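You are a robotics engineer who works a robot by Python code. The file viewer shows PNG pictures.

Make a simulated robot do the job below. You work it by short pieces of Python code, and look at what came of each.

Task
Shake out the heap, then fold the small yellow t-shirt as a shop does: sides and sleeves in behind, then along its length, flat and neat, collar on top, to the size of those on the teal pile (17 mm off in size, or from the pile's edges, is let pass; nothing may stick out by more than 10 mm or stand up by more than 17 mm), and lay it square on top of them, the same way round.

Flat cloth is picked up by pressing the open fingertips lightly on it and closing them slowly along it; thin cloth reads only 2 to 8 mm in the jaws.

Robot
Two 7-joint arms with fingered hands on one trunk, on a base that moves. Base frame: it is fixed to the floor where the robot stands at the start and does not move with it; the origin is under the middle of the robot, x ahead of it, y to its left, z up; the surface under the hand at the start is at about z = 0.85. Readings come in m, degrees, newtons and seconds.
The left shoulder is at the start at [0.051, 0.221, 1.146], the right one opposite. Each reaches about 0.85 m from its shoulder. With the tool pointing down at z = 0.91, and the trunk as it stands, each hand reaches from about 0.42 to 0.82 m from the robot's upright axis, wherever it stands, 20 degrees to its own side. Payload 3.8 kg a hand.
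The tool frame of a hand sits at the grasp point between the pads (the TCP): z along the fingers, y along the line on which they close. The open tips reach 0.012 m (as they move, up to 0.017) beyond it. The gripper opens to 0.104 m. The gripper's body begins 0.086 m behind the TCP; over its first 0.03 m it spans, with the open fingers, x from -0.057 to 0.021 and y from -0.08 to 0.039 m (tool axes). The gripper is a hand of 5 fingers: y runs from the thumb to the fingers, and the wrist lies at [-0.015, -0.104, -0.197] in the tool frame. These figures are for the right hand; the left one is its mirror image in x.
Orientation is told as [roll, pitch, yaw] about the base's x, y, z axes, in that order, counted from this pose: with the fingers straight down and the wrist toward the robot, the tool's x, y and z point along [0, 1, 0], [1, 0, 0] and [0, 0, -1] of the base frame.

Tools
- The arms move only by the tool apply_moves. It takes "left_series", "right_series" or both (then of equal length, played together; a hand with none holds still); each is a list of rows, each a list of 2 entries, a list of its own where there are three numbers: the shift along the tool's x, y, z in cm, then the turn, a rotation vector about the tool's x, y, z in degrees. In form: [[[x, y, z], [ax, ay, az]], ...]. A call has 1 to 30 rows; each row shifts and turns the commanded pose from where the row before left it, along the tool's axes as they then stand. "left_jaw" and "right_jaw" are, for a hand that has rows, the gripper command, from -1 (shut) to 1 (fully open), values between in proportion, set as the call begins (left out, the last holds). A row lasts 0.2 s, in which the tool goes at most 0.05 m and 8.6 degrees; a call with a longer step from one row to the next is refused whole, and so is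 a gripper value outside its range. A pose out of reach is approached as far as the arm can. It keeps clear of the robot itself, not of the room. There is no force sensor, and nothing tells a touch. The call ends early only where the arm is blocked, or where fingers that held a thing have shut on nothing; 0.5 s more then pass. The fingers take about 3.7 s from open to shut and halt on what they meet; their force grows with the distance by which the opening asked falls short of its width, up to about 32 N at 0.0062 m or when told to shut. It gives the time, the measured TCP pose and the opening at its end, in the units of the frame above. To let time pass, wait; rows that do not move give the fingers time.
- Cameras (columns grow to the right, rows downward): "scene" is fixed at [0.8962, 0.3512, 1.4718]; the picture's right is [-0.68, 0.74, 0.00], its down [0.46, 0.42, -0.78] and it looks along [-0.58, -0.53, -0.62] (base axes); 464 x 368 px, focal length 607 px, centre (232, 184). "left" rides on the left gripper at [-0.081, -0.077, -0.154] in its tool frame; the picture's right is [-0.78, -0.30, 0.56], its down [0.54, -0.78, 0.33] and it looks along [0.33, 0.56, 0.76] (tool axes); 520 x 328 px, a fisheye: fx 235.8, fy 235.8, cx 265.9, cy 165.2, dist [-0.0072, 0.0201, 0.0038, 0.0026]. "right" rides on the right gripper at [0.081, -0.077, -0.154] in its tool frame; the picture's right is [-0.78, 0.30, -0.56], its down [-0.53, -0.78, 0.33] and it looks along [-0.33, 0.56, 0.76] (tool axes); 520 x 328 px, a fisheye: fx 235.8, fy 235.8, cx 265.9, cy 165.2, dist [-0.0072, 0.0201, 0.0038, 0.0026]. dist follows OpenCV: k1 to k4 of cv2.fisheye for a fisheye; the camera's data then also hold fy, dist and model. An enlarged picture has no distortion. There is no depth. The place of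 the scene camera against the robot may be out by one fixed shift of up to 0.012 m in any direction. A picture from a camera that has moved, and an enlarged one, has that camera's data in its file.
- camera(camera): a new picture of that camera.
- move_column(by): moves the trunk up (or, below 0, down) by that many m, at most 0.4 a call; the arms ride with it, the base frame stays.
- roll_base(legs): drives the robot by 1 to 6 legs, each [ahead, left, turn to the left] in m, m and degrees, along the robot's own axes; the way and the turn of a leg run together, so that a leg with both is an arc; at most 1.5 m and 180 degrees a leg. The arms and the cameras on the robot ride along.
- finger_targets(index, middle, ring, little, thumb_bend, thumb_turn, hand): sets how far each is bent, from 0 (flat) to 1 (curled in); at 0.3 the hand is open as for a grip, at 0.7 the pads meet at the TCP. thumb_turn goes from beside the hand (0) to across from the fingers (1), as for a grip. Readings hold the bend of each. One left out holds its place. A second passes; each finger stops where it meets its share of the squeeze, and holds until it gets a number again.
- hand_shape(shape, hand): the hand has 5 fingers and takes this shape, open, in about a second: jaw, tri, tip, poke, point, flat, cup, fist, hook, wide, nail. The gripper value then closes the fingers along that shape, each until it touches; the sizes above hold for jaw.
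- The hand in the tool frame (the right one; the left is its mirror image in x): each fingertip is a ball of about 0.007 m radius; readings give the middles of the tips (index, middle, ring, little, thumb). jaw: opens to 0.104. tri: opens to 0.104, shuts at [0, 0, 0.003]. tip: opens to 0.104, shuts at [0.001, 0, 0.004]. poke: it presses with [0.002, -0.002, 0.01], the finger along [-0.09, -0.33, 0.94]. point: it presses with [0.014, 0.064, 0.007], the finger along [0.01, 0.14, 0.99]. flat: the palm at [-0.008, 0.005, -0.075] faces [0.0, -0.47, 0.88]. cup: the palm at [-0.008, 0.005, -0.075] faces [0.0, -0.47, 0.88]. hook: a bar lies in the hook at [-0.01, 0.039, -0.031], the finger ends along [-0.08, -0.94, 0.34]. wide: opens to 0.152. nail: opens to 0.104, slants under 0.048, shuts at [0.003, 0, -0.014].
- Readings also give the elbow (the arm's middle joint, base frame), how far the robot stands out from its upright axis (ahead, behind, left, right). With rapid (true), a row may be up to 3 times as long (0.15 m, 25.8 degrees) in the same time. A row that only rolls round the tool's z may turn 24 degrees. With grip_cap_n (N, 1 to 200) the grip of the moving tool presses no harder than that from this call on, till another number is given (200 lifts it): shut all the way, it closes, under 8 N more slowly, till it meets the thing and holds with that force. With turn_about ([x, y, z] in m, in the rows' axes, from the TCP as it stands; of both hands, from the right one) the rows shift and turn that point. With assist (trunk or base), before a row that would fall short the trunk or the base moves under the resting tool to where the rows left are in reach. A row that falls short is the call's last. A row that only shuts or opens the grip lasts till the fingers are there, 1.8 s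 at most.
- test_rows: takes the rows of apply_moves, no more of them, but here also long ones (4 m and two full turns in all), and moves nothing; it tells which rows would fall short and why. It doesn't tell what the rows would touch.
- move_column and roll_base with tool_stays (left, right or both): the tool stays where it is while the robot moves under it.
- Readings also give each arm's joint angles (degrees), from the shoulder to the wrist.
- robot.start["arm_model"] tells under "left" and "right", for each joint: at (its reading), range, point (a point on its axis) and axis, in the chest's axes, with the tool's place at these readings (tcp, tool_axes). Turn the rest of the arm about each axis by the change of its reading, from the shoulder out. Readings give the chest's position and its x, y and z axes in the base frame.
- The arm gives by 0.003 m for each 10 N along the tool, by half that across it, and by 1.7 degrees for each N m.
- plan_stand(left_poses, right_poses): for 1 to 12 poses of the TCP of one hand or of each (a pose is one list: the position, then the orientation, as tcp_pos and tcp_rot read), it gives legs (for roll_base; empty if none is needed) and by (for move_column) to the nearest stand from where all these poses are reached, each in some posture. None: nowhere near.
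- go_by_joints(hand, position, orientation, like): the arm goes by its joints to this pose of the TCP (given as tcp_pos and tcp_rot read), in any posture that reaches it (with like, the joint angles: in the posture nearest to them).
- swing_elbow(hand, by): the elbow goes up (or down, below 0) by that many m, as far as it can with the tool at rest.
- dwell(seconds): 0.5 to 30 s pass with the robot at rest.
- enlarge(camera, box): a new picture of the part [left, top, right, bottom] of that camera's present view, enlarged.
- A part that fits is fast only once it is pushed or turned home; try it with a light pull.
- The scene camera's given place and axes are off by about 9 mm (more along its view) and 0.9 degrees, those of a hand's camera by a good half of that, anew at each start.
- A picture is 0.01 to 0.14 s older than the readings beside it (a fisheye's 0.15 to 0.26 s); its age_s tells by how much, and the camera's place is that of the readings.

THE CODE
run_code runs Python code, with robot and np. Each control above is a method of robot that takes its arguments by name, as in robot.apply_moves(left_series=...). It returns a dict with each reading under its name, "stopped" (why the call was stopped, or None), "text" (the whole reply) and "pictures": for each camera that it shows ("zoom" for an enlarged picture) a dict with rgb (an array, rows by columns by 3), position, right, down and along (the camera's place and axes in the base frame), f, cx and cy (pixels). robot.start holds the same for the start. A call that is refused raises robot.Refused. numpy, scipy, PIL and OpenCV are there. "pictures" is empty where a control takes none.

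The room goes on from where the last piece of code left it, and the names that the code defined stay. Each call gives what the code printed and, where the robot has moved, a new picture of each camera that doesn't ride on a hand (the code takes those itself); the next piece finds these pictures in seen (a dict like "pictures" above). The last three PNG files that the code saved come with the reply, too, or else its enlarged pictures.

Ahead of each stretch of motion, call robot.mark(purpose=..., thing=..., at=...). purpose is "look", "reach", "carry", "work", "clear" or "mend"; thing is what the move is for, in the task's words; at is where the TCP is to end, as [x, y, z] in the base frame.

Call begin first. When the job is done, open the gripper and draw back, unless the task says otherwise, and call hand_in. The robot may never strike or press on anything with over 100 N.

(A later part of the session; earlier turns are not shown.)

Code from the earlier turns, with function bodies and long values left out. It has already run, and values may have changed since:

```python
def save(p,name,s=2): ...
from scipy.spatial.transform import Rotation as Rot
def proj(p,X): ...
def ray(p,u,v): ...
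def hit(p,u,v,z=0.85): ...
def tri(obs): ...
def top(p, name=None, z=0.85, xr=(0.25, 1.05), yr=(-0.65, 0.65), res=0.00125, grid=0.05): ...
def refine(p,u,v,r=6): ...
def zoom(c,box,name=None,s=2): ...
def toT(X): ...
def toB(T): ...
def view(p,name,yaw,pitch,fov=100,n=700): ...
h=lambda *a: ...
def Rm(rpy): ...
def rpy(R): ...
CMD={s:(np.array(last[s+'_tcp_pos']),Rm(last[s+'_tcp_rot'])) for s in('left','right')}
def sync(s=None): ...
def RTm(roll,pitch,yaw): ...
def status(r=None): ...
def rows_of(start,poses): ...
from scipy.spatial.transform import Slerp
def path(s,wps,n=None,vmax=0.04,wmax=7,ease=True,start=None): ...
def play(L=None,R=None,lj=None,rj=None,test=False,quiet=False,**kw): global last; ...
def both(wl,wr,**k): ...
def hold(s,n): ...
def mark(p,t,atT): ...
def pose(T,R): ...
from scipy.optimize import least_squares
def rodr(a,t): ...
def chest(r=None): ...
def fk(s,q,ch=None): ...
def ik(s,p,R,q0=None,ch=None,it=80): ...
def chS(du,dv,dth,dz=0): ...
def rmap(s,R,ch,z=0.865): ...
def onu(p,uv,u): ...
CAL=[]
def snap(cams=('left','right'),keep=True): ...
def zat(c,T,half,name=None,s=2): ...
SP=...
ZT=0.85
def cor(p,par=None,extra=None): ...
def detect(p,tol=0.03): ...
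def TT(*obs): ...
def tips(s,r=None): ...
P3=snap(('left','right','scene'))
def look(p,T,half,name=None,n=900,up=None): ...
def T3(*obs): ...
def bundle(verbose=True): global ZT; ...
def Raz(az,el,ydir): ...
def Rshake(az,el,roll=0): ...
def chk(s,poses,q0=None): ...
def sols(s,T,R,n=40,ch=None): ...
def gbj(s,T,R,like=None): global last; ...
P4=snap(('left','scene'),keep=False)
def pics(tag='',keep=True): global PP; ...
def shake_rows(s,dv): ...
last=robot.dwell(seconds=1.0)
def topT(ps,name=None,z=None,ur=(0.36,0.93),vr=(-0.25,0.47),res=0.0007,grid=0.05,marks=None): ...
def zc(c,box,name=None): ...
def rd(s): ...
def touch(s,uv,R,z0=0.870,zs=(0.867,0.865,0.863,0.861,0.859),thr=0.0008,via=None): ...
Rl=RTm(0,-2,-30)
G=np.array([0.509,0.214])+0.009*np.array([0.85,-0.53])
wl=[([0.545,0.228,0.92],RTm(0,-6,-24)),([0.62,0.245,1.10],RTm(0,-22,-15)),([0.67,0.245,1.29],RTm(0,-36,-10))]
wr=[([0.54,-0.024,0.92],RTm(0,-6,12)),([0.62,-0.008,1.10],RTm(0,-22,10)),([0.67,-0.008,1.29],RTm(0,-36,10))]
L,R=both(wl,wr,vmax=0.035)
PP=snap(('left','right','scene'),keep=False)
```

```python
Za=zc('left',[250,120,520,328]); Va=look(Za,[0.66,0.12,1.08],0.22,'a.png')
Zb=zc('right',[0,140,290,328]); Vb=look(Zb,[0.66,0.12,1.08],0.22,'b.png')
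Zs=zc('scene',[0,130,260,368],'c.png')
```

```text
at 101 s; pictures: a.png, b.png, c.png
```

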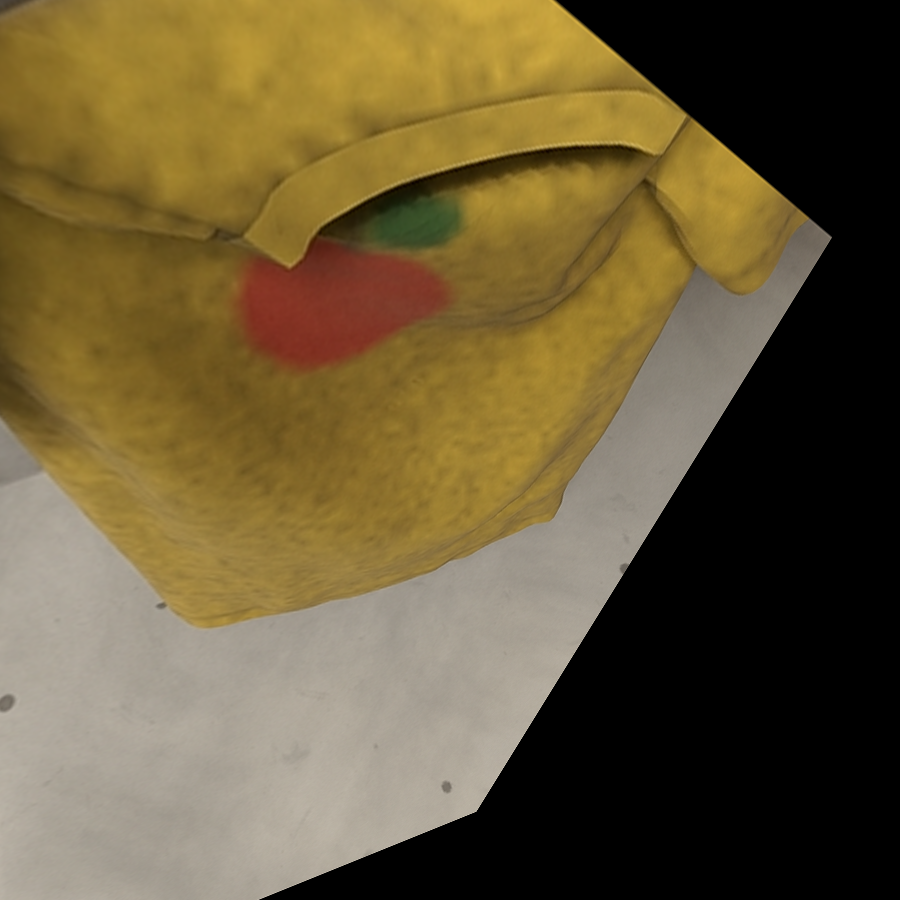

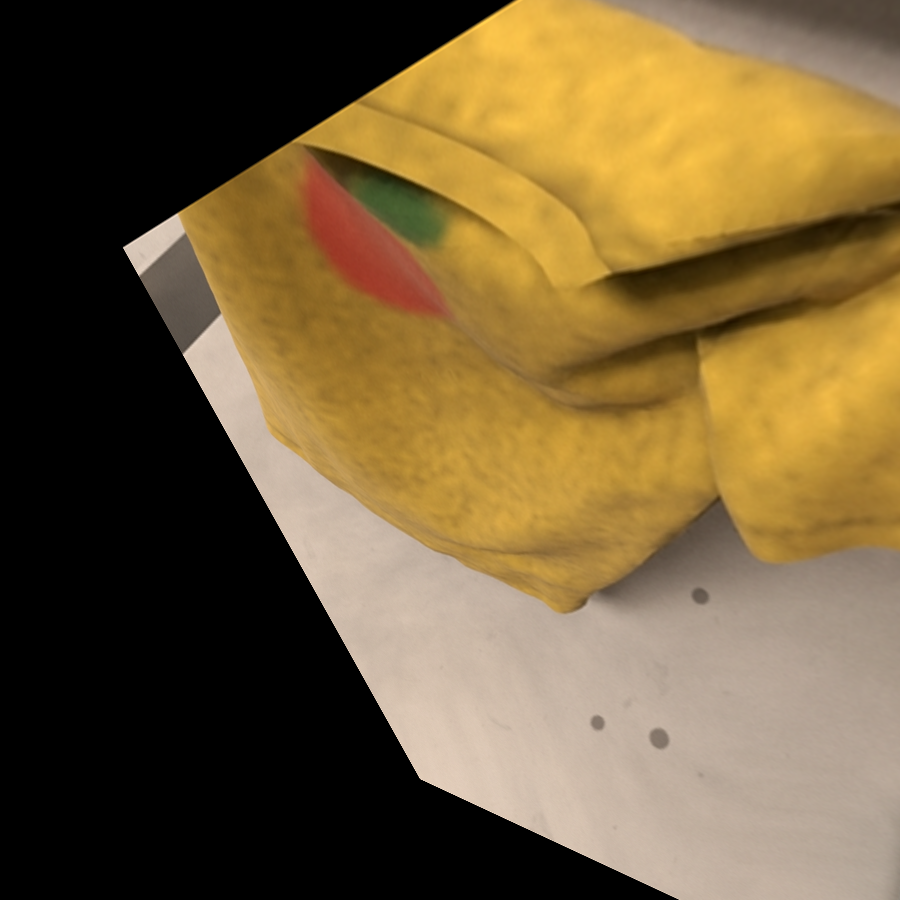

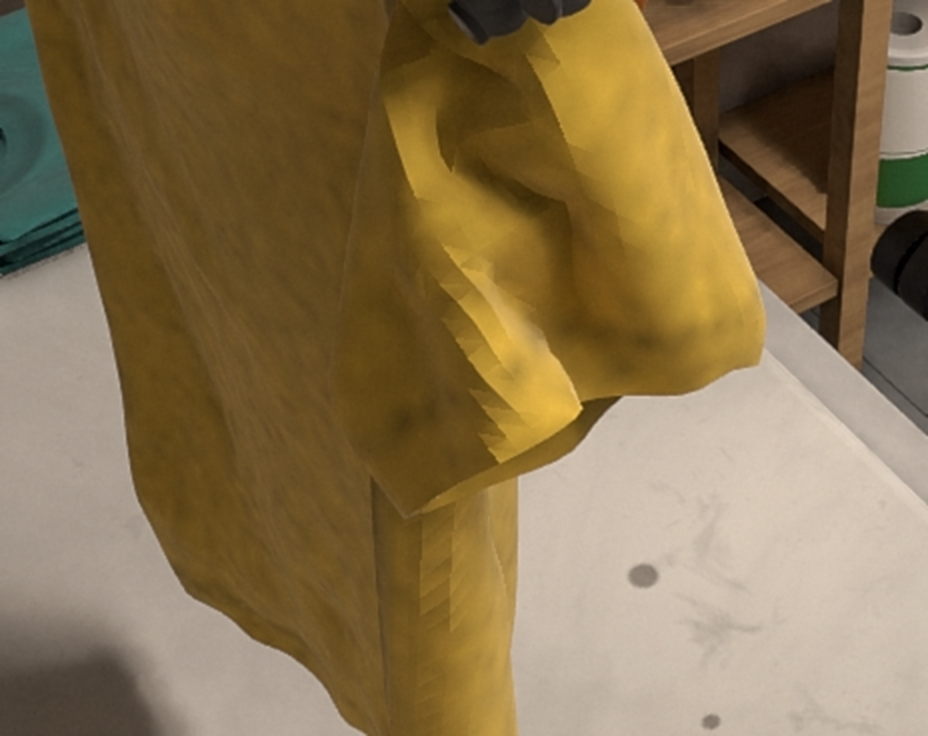

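```python
print('A',T3((Va,200,627),(Vb,272,432)),'B',T3((Va,552,520),(Vb,568,612)))
def shk(s,dv,R2):
    p,R=CMD[s]; sl=Slerp([0,1],Rot.from_matrix([R,R2])); o=[]
    a=p+toB([0.03,dv,0.06]); b=p+toB([-0.015,dv,-0.02]); c=p+toB([0.0,dv,-0.005])
    for i,x in enumerate([a,a,b,b,a,a,b,b,c,c]): o.append((x,sl(min(1,(i+1)/8)).as_matrix()))
    return o
L,R=shk('left',0.003,RTm(0,-22,-12)),shk('right',-0.003,RTm(0,-22,12))
play(L,R,test=True); play(L,R,rapid=True)
last=robot.dwell(seconds=1.0)
Za=zc('left',[250,60,520,328]); Va=look(Za,[0.66,0.12,1.08],0.24,'a.png')
Zb=zc('right',[0,100,290,328]); Vb=look(Zb,[0.66,0.12,1.08],0.24,'b.png')
Zs=zc('scene',[0,60,300,368],'c.png')
```

```text
A (array([0.6839, 0.2807, 0.9413]), [0.0012, 0.0012]) B (array([0.6689, 0.0347, 0.9124]), [0.0017, 0.0017])
every row is in reach
left fingertips at the last pose, as now bent (base frame): [[0.709, 0.111, 1.282], [0.714, 0.123, 1.282], [0.715, 0.146, 1.284], [0.718, 0.161, 1.297], [0.698, 0.122, 1.278]]
right fingertips at the last pose, as now bent (base frame): [[0.661, -0.128, 1.282], [0.658, -0.146, 1.282], [0.656, -0.162, 1.284], [0.653, -0.177, 1.297], [0.651, -0.134, 1.28]]
left T [0.6697 0.2477 1.285 ] rotT [ -0.1 -22.2 -11.9] err [-0.3 -0.3  0. ] w 0.0 q [105.3, 47.3, -49.3, 92.9, 66.4, -84.3, 26.9] elb [0.34 0.46 1.19]
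right T [ 0.6677 -0.0115  1.2849] rotT [ -0.1 -22.3  11.9] err [-2.3 -0.5 -0.1] w 0.0 q [132.2, 32.8, -86.0, 89.2, -104.9, 71.9, -130.2] elb [ 0.35 -0.32  1.29]
t 104.0 stopped None
at 106 s; pictures: scene, a.png, b.png, c.png
```

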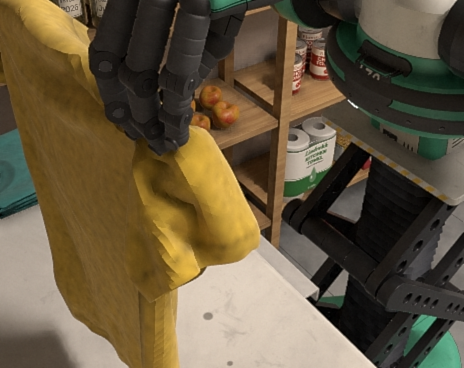

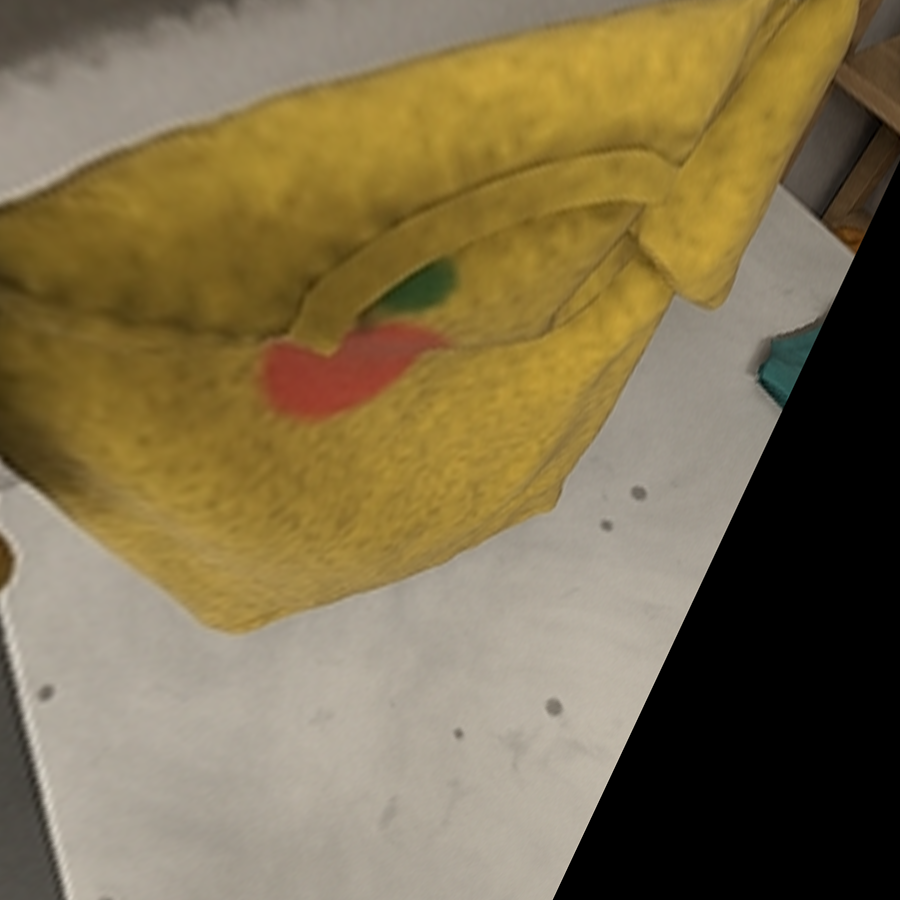

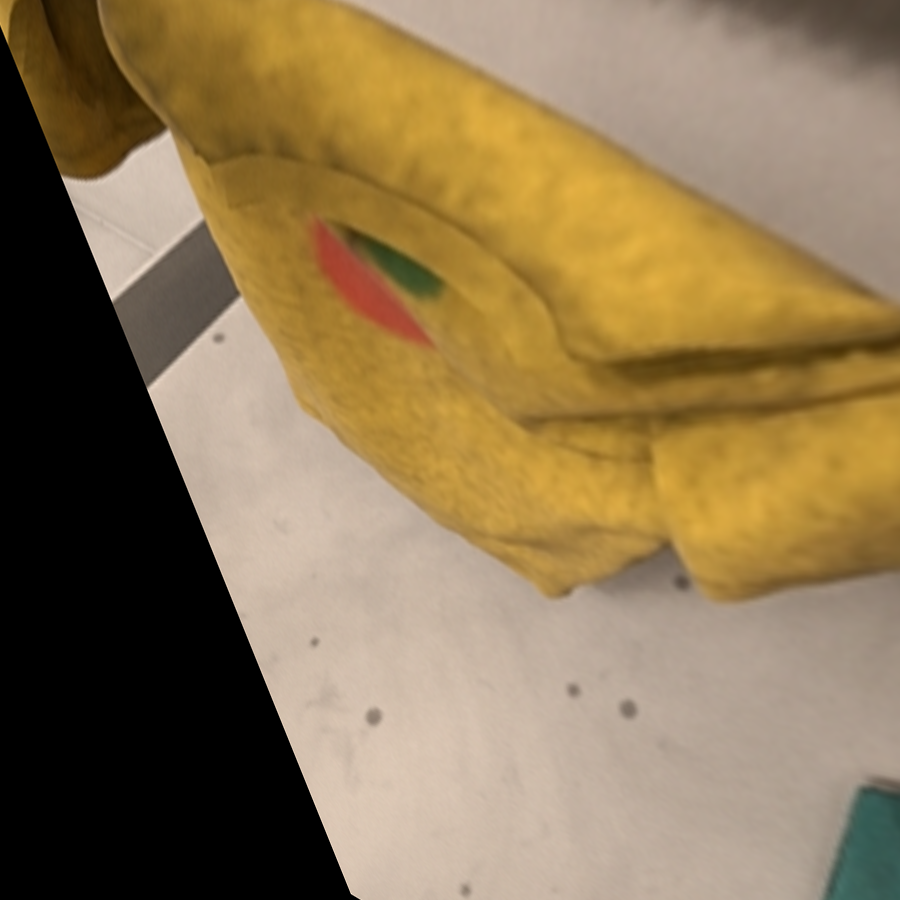

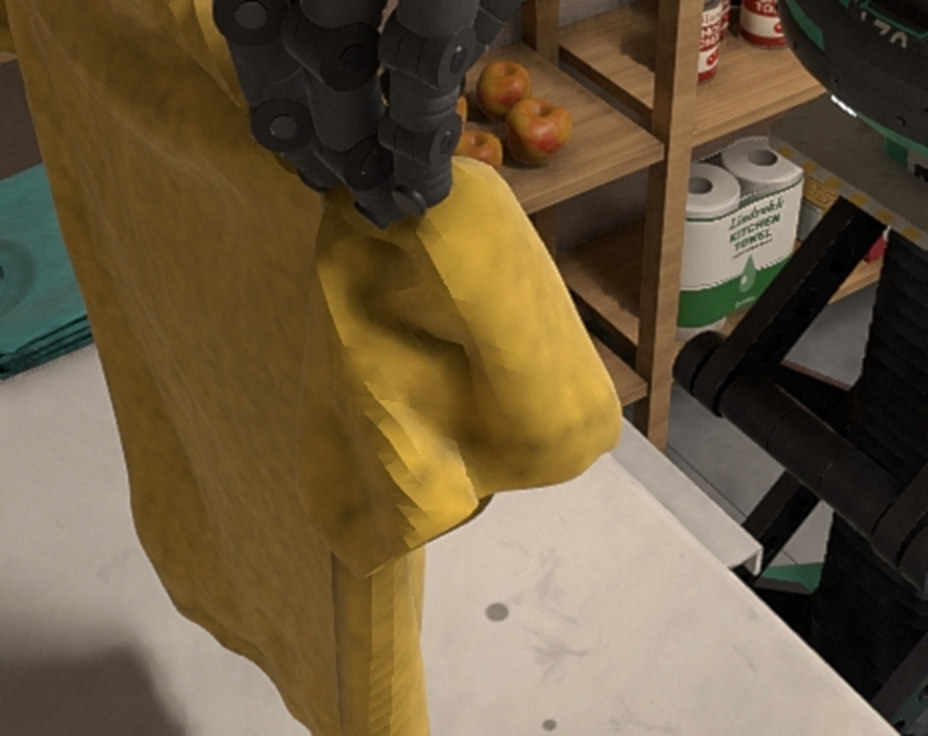

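```python
V1=look(P3['left'],[0.85,-0.55,1.05],0.4,'a.png'); V2=look(P4['left'],[0.85,-0.55,1.05],0.4,'b.png')
Zr=zc('right',[330,200,520,328]); V3=look(Zr,[0.85,-0.55,1.05],0.4,'c.png')
```

```text
at 107 s; pictures: a.png, b.png, c.png
```

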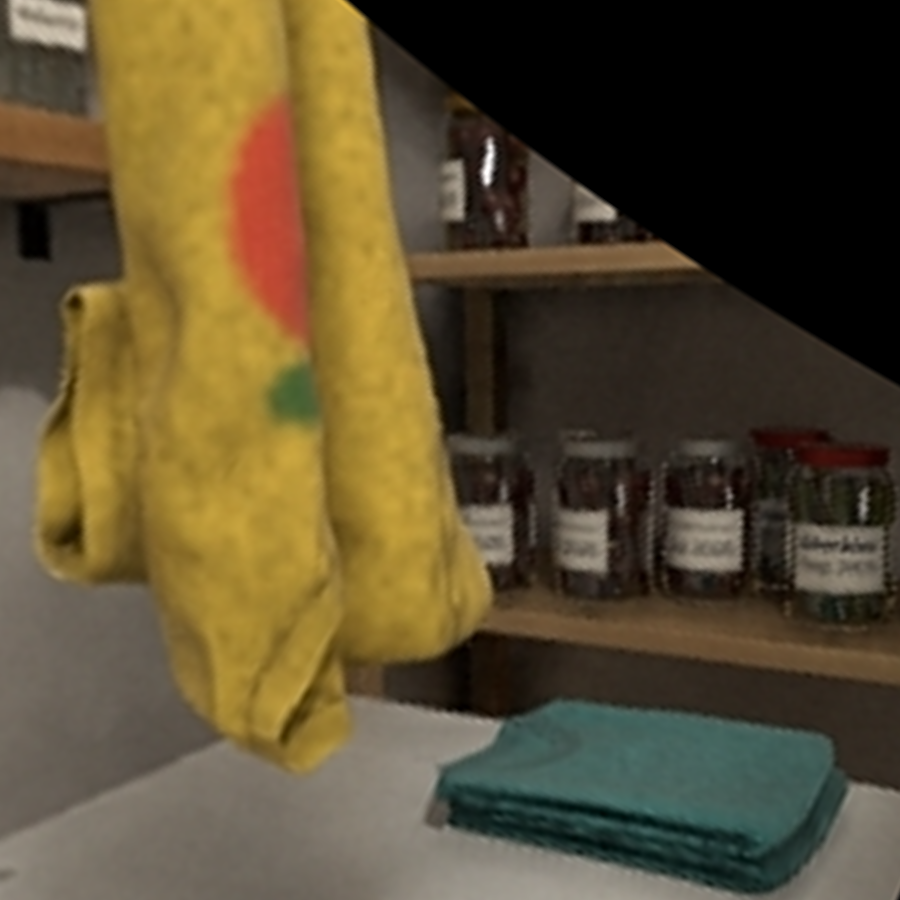

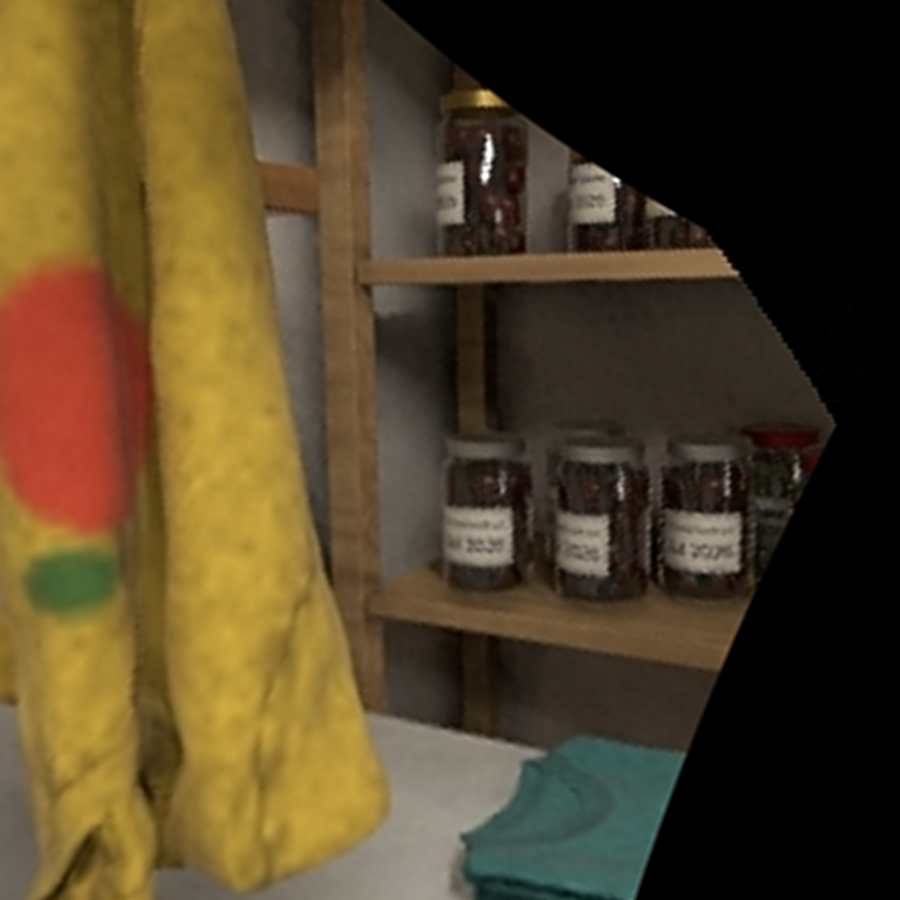

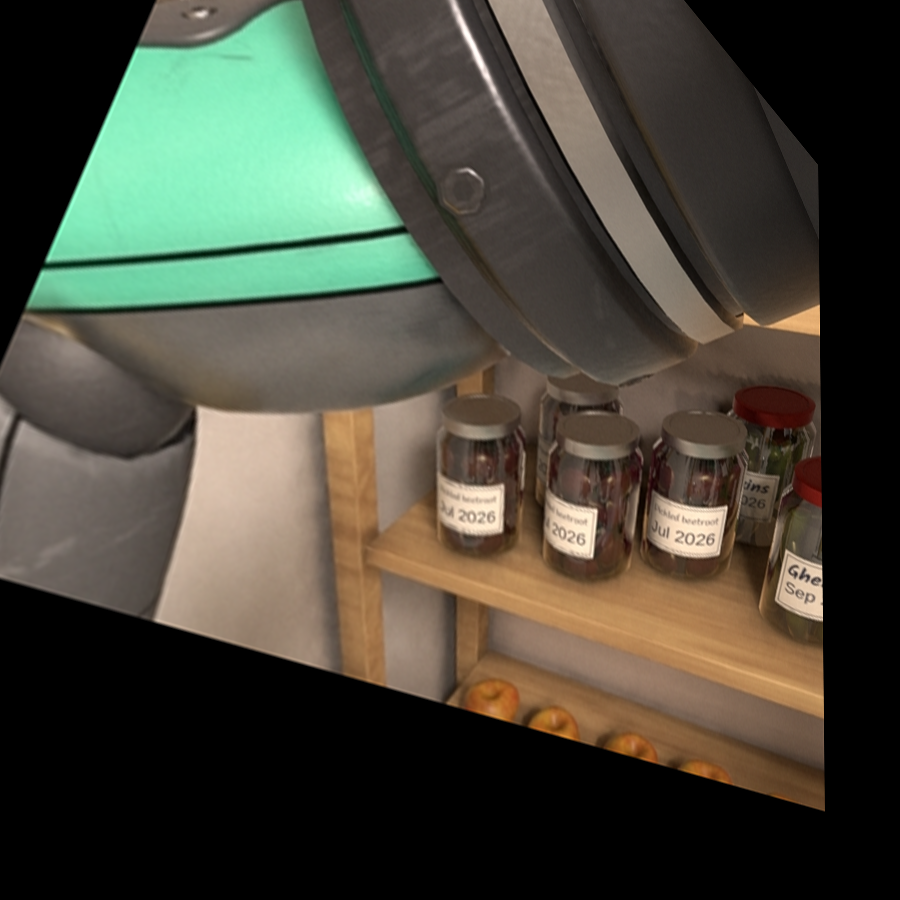

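```python
print('shelf corner',T3((V2,369,596),(V3,366,548)),'jar',T3((V1,597,445),(V2,600,447),(V3,598,430)))
v0=0.085; hw=0.129
def lay_wp(s):
    sg=1 if s=='left' else -1; du=0.011*sg
    W_=[(0.75,1.28,-34,13,0.11),(0.82,1.24,-42,15,0.10),(0.745,1.155,-36,18,0.092),(0.625,1.055,-20,24,0.087),(0.54,0.96,-3,30,v0)]
    out=[]
    for i,(u,z,p,y,vc) in enumerate(W_):
        f=[0,0,0.25,0.6,0.85][i]; g=[0.6,1,0.9,0.7,0.4][i]
        out.append(([u+du*f,vc+sg*hw,z-0.012*sg*g],RTm(0,p,-sg*y)))
    return out
L,R=both(lay_wp('left'),lay_wp('right'),vmax=0.04)
print(len(L),np.round([np.linalg.norm(a[0]-b[0]) for a,b in zip(L,R)],3))
play(L,R,test=True); chk('left',L); chk('right',R)
```

```text
shelf corner (array([ 0.9603, -0.5791,  0.8926]), [0.0052, 0.0052]) jar (array([ 0.7475, -0.6507,  1.0489]), [0.0035, 0.0041, 0.001])
19 [0.259 0.259 0.259 0.259 0.26  0.259 0.259 0.26  0.259 0.259 0.259 0.259
 0.259 0.259 0.259 0.259 0.259 0.259 0.259]
every row is in reach
left fingertips at the last pose, as now bent (base frame): [[0.58, 0.1, 0.951], [0.588, 0.109, 0.95], [0.597, 0.13, 0.954], [0.608, 0.141, 0.967], [0.572, 0.114, 0.951]]
right fingertips at the last pose, as now bent (base frame): [[0.516, -0.134, 0.96], [0.518, -0.152, 0.96], [0.522, -0.167, 0.963], [0.528, -0.181, 0.976], [0.507, -0.143, 0.961]]
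left worst 0.0001 q [ 69.  72. -59. 128.  68. -62.  27.] elbow [0.24 0.53 1.1 ] min v 0.43
right worst 0.0002 q [ 112.   58. -102.  130. -115.   57. -128.] elbow [ 0.31 -0.42  1.18] min v -0.42
at 107 s; pictures: scene
```

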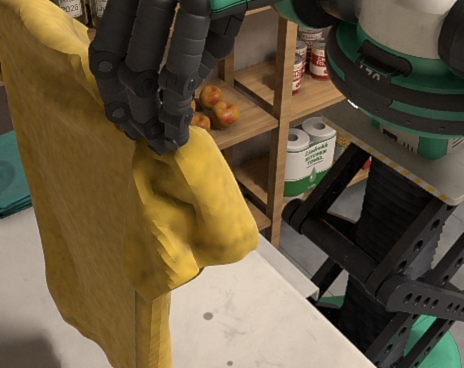

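```python
v0=0.078
L,R=both(lay_wp('left'),lay_wp('right'),vmax=0.04)
mark('carry','yellow t-shirt',[0.505,0.207,0.875])
play(L,R)
PP=snap(('left','right','scene'),keep=False); save(PP['left'],'a.png'); save(PP['right'],'b.png'); save(PP['scene'],'c.png')
```

```text
left T [0.5495 0.2059 0.9552] rotT [ -0.2  -3.  -29.7] err [ 0.2 -1.1  0. ] w 0.0 q [70.0, 70.4, -59.3, 128.0, 67.3, -62.5, 28.2] elb [0.25 0.53 1.1 ]
right T [ 0.5302 -0.0526  0.9643] rotT [-0.1 -2.9 30.2] err [-0.4 -1.6 -0.5] w 0.0 q [113.7, 59.2, -103.8, 130.7, -114.3, 55.8, -129.4] elb [ 0.3  -0.42  1.18]
t 110.9 stopped None
at 111 s; pictures: scene, a.png, b.png, c.png
```

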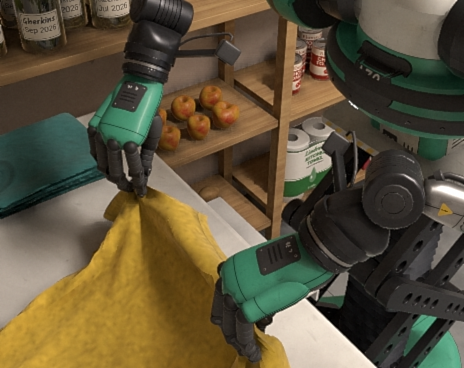

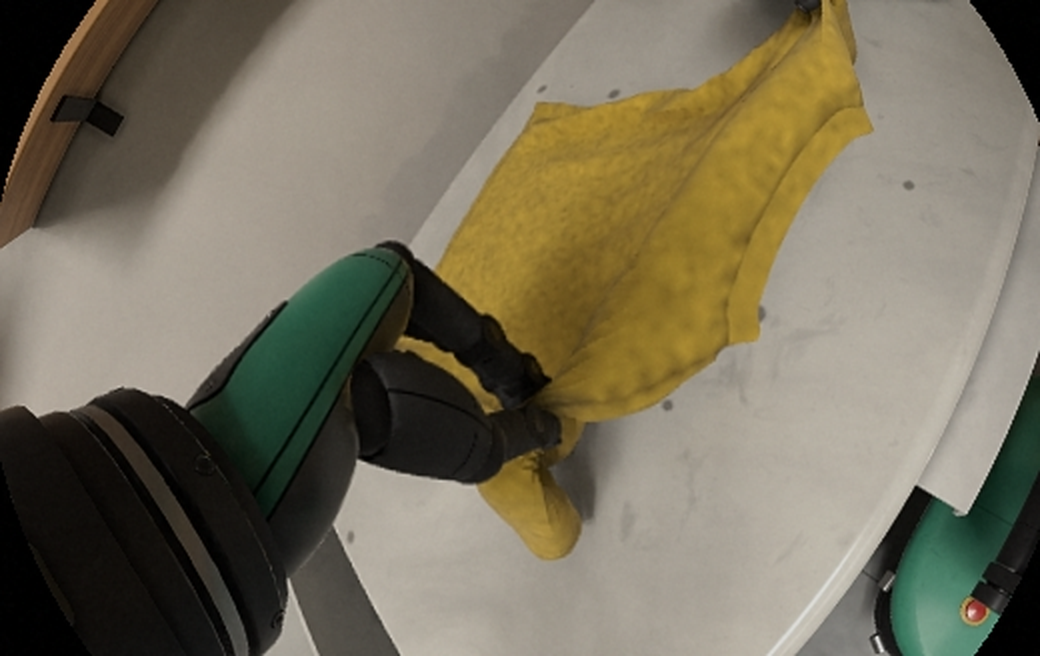

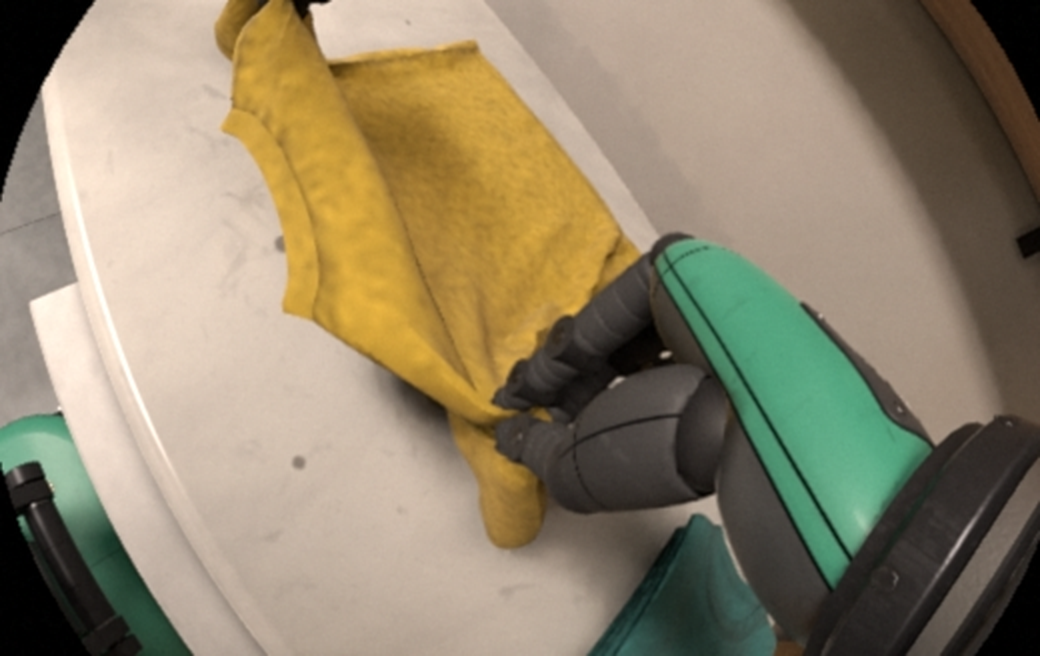

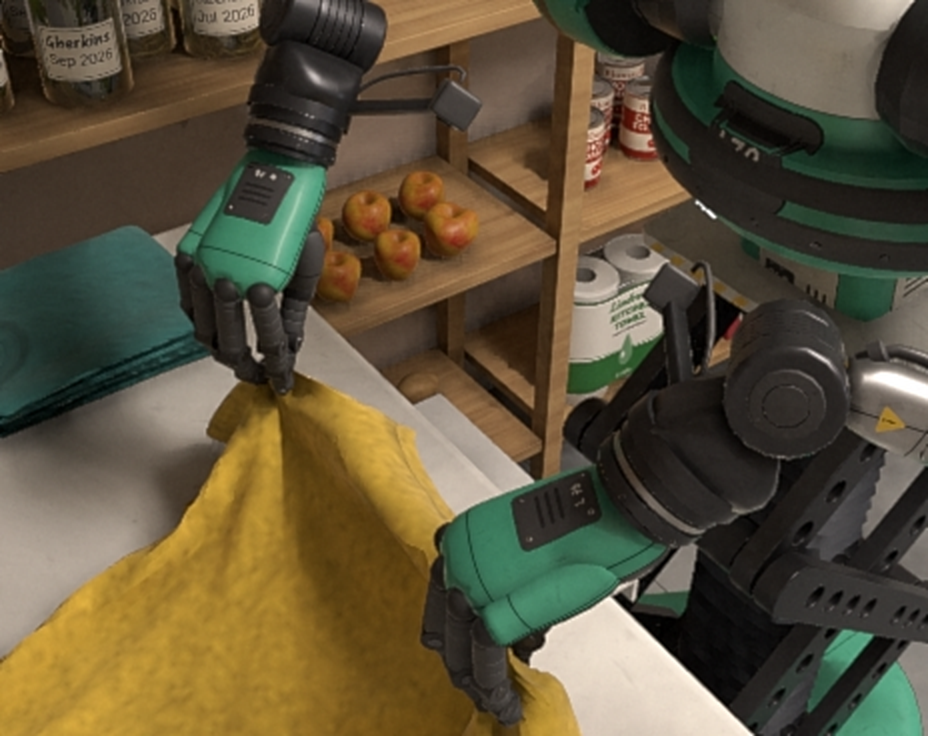

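```python
Za=zat('left',[0.55,0.22,0.89],0.09,'a.png'); Zb=zat('right',[0.54,-0.06,0.89],0.09,'b.png'); Zs=zc('scene',[70,160,190,270],'c.png')
```

```text
at 112 s; pictures: a.png, b.png, c.png
```

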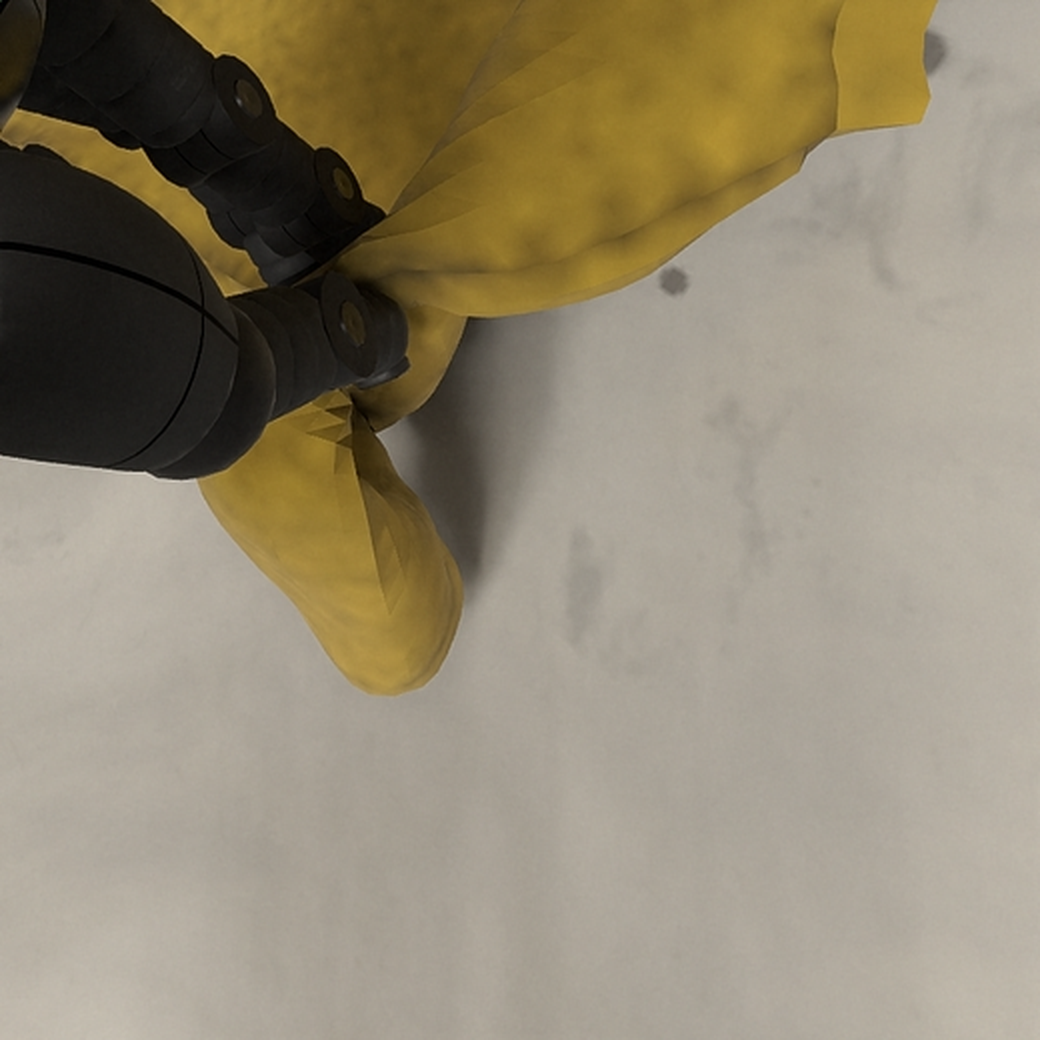

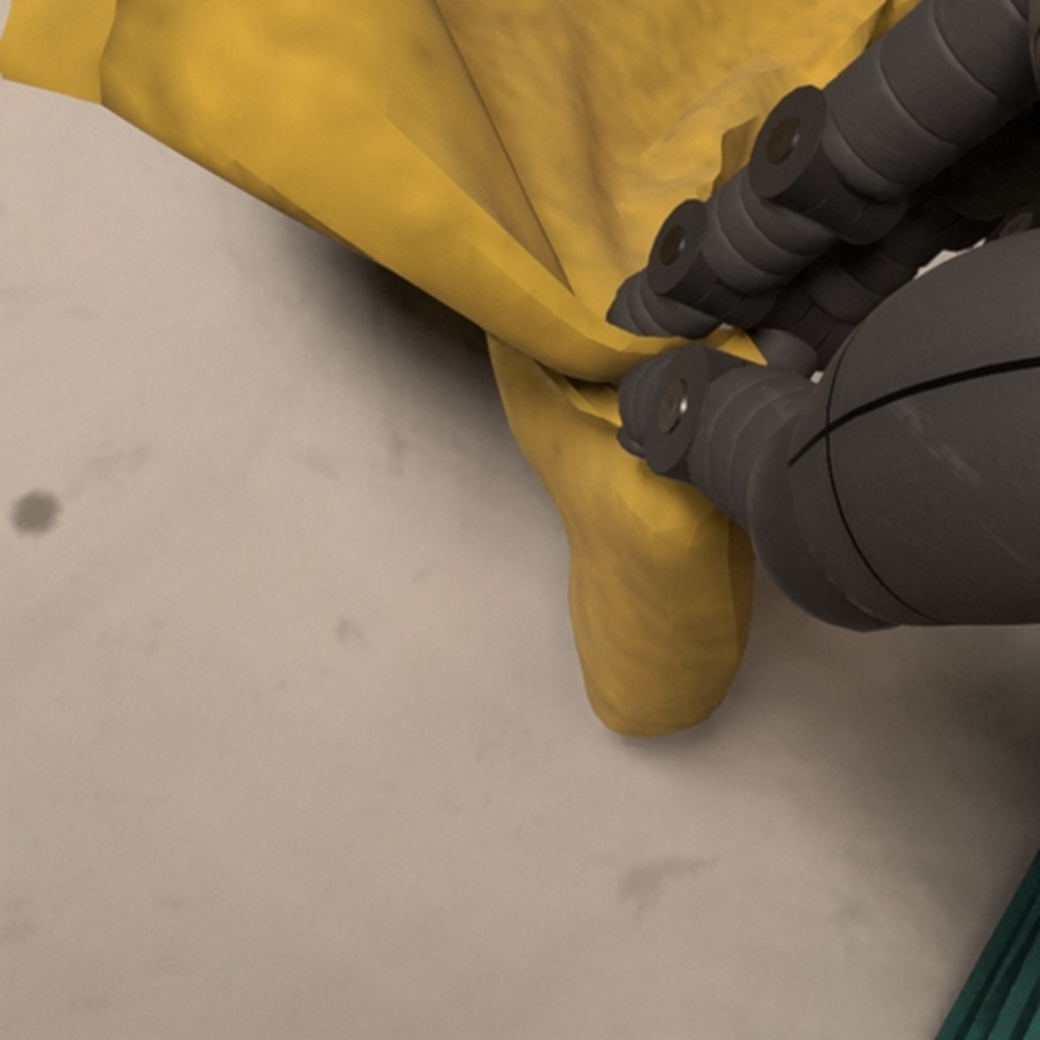

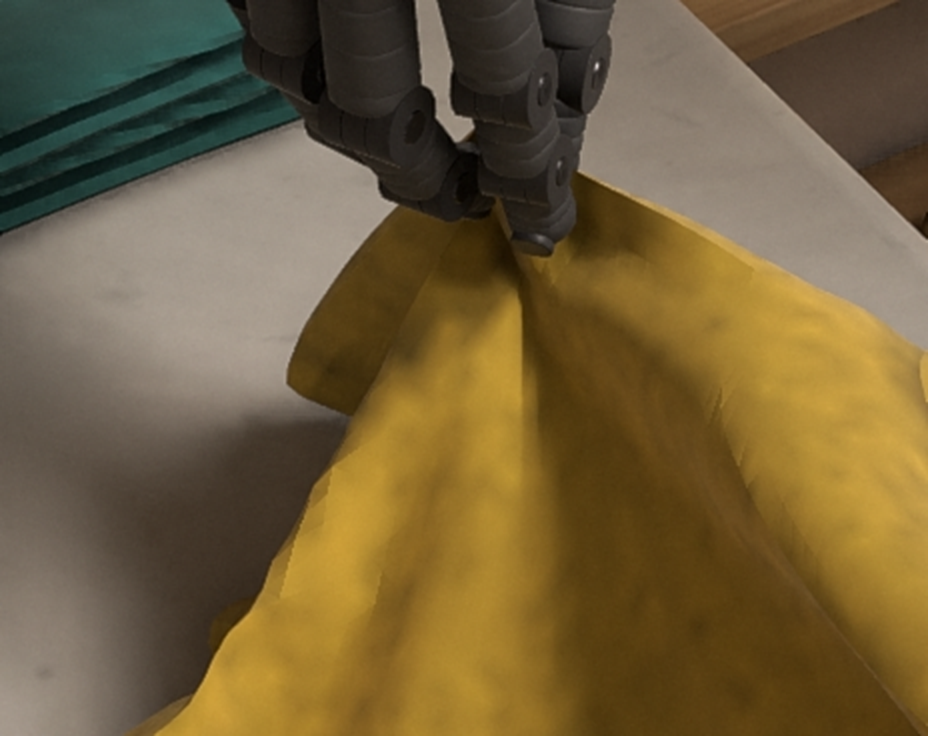

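```python
for c in('left','right'):
    PP[c]['obs']=detect(PP[c],0.025); print(c,list(PP[c]['obs'])); CAL.append(PP[c])
for p in CAL:
    if 'obs' not in p: p['obs']=detect(p,0.025)
ZPRI=0.8535; ZSIG=0.0015
bundle()
topT([PP['right']],'a.png',vr=(-0.25,0.42)); topT([PP['left']],'b.png',vr=(-0.25,0.42))
```

```text
left ['H']
right ['G', 'H']
left [-1.9  3.9 -7.1] [ 0.06 -0.9   0.22]
right [ 2.9 -1.6  9.8] [-0.03  0.2   0.33]
scene [11.9  4.3  2.7] [-0.15  0.49 -0.46]
ZT 0.8533300543486758
[('l', 'ABCDEGI', 0.2), ('r', 'ABCDEGH', 0.2), ('s', 'ABH', 0.1), ('l', 'ABCDEG', 0.2), ('r', 'ABCDEGH', 0.2), ('r', 'EGH', 0.1), ('l', 'CEHJK', 0.2), ('r', 'EFG', 0.1), ('s', 'AHJK', 0.1), ('l', 'E', 0.1), ('l', 'EG', 0.1), ('r', 'EG', 0.1), ('l', 'EG', 0.1), ('r', 'G', 0.1), ('l', 'H', 0.1), ('r', 'GH', 0.0)]
at 112 s; pictures: a.png, b.png
```

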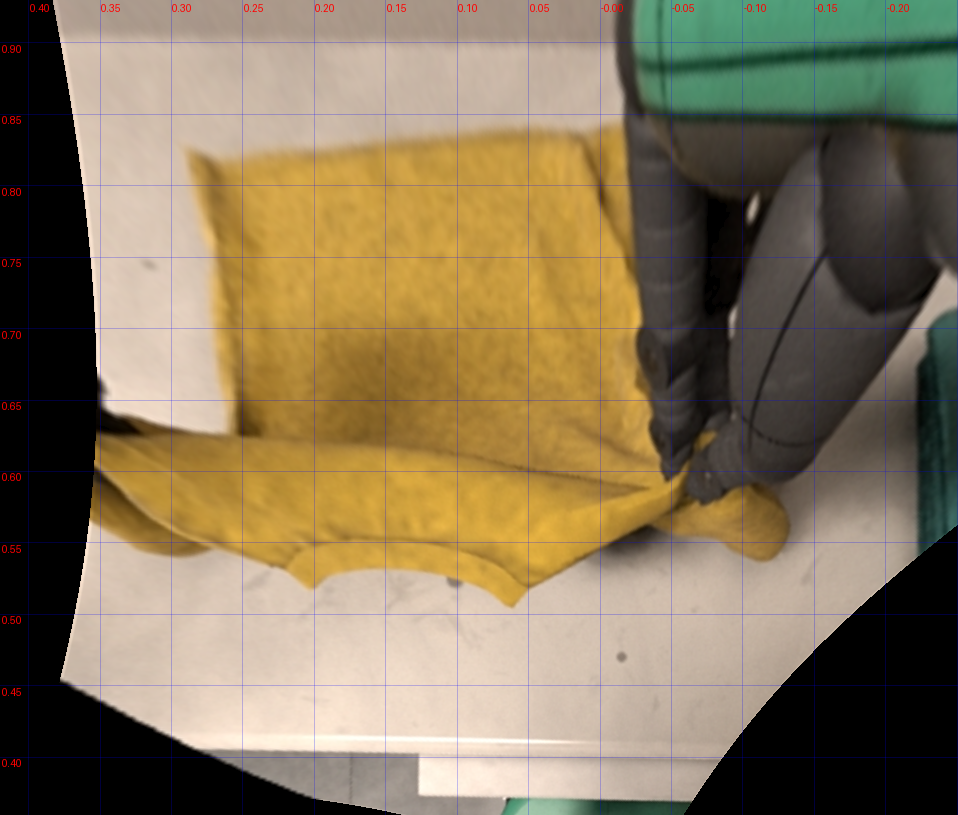

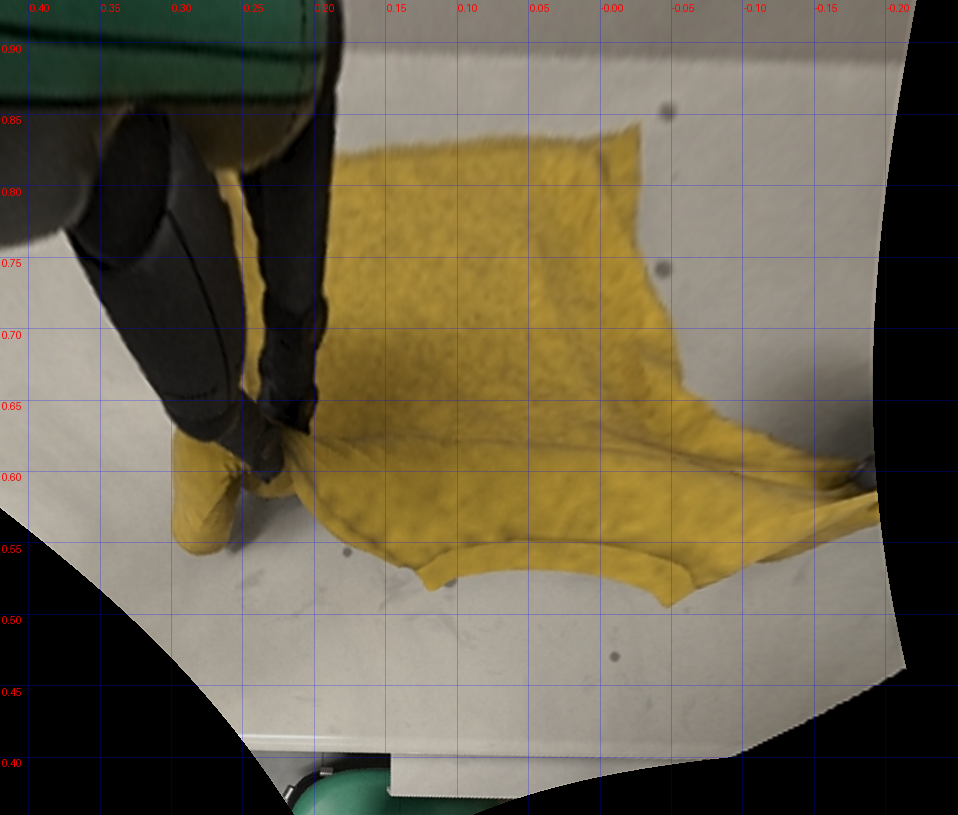

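```python
L,R=both([([0.51,0.222,0.915],RTm(0,0,-28)),([0.478,0.231,0.870],RTm(0,0,-26))],[([0.50,-0.038,0.92],RTm(0,0,28)),([0.472,-0.029,0.870],RTm(0,0,26))],vmax=0.018)
play(L,R,test=True); mark('carry','yellow t-shirt',[0.478,0.231,0.87]); play(L,R)
PP=snap(('left','right','scene'),keep=False)
topT([PP['right']],'a.png',vr=(-0.25,0.42)); topT([PP['left']],'b.png',vr=(-0.25,0.42))
```

```text
every row is in reach
left fingertips at the last pose, as now bent (base frame): [[0.514, 0.13, 0.865], [0.521, 0.14, 0.865], [0.529, 0.161, 0.869], [0.54, 0.172, 0.882], [0.504, 0.142, 0.866]]
right fingertips at the last pose, as now bent (base frame): [[0.462, -0.108, 0.864], [0.463, -0.127, 0.864], [0.466, -0.143, 0.868], [0.472, -0.156, 0.881], [0.454, -0.117, 0.867]]
left T [0.4779 0.2306 0.8702] rotT [ -0.1   0.  -26.2] err [-0.1 -0.4  0.2] w 0.0 q [57.5, 83.0, -65.3, 139.4, 52.6, -52.4, 39.1] elb [0.19 0.54 1.11]
right T [ 0.4722 -0.0305  0.8697] rotT [-0.1 -0.2 26.3] err [ 0.2 -1.5 -0.3] w 0.0 q [101.5, 54.0, -109.8, 137.5, -137.6, 60.7, -108.4] elb [ 0.32 -0.4   1.15]
t 113.9 stopped None
at 114 s; pictures: scene, a.png, b.png
```

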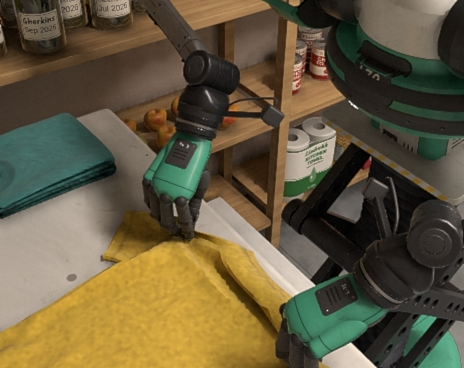

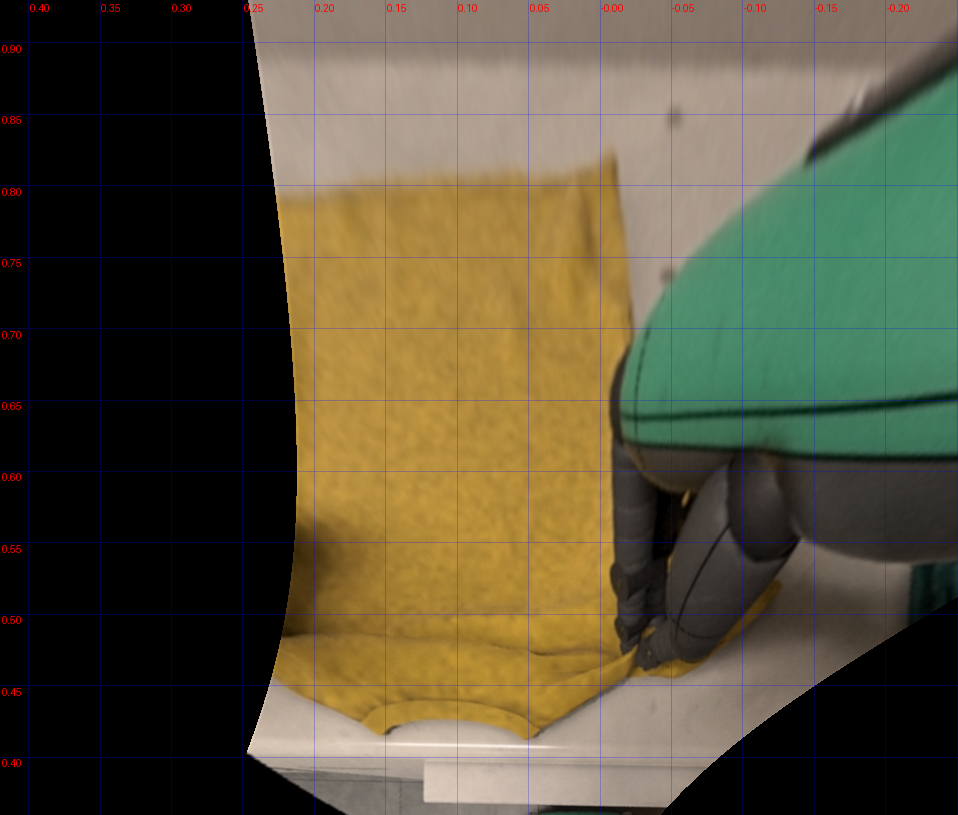

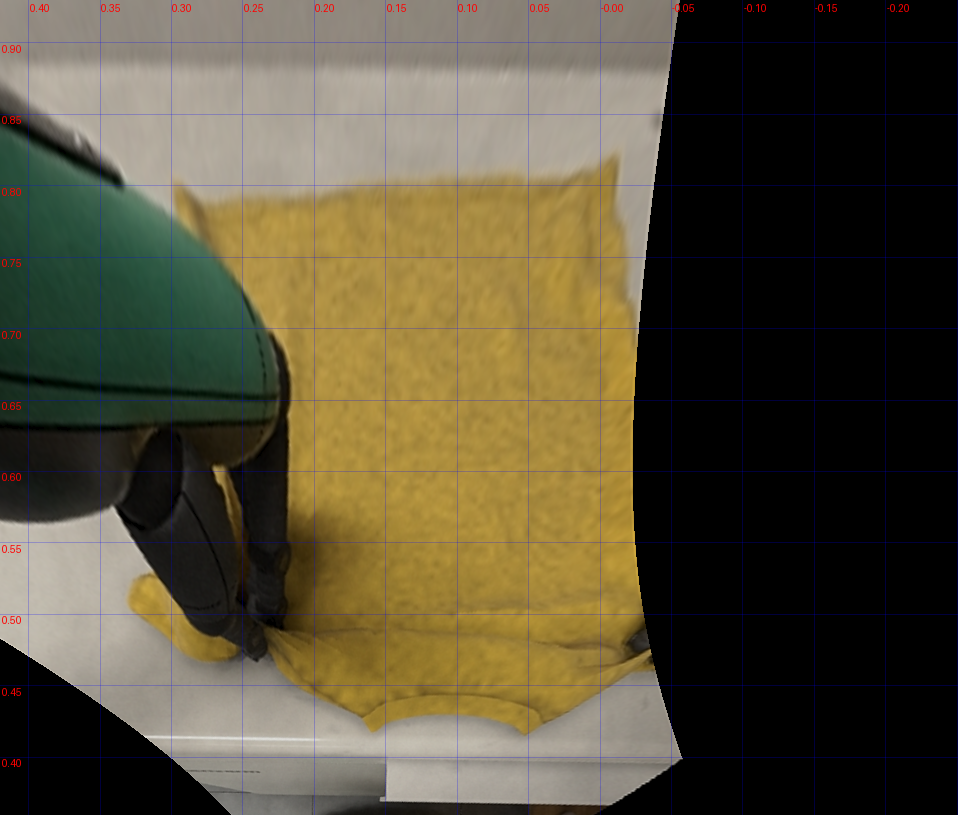

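```python
mark('clear','yellow t-shirt',[0.55,0.29,0.99])
L,R=both([([0.484,0.233,0.91],None),([0.54,0.29,0.99],RTm(0,-8,-22))],[([0.478,-0.031,0.91],None),([0.54,-0.08,0.99],RTm(0,-8,20))],vmax=0.03)
L=hold('left',6)+L; R=hold('right',6)+R
play(L,R,test=True); play(L,R,lj=-0.15,rj=-0.15)
def look_all(cams=('left','right'),keep=True):
    global PP
    PP=snap(cams,keep=keep)
    for c in PP: PP[c]['obs']=detect(PP[c],0.02); fit_extra(PP[c]); print(c,''.join(PP[c]['obs']),np.round(PP[c]['extra'][:3]*1000,1),np.round(np.degrees(PP[c]['extra'][3:]),2))
def fit_extra(p):
    ks=list(p['obs']); p['extra']=np.zeros(6)
    if not ks or p['cam']=='scene': return
    X=np.array([[*SP[k],ZT] for k in ks]); uv=np.array([p['obs'][k] for k in ks])
    f=lambda e: np.r_[(proj(cor(p,extra=e),X)-uv).ravel()/0.7,e/np.r_[[.002]*3,[.004]*3]]
    p['extra']=least_squares(f,np.zeros(6),x_scale=0.003,loss='soft_l1').x
look_all(('left','right','scene'))
topT([PP['right']],'a.png',vr=(-0.25,0.42)); topT([PP['left']],'b.png',vr=(-0.25,0.42)); topT([PP['scene']],'c.png',vr=(-0.25,0.42))
```

```text
every row is in reach
left fingertips at the last pose, as now bent (base frame): [[0.587, 0.177, 0.986], [0.593, 0.187, 0.986], [0.599, 0.209, 0.989], [0.608, 0.221, 1.002], [0.577, 0.189, 0.985]]
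right fingertips at the last pose, as now bent (base frame): [[0.52, -0.171, 0.985], [0.519, -0.19, 0.984], [0.52, -0.206, 0.988], [0.523, -0.221, 1.001], [0.511, -0.179, 0.986]]
left T [0.5408 0.2894 0.9907] rotT [  0.1  -8.2 -22.1] err [ 0.8 -0.6  0.7] w 0.0451 q [66.7, 89.8, -53.6, 131.8, 75.1, -51.8, 25.9] elb [0.16 0.55 1.15]
right T [ 0.5401 -0.0809  0.9897] rotT [-0.2 -8.4 20.1] err [ 0.1 -0.9 -0.3] w 0.0442 q [113.3, 64.9, -100.8, 134.8, -121.7, 60.3, -119.9] elb [ 0.28 -0.44  1.18]
t 118.3 stopped None
left  [0. 0. 0.] [0. 0. 0.]
right G [ 0.2 -0.3 -0.1] [0.03 0.01 0.03]
scene  [0. 0. 0.] [0. 0. 0.]
at 118 s; pictures: scene, a.png, b.png, c.png
```

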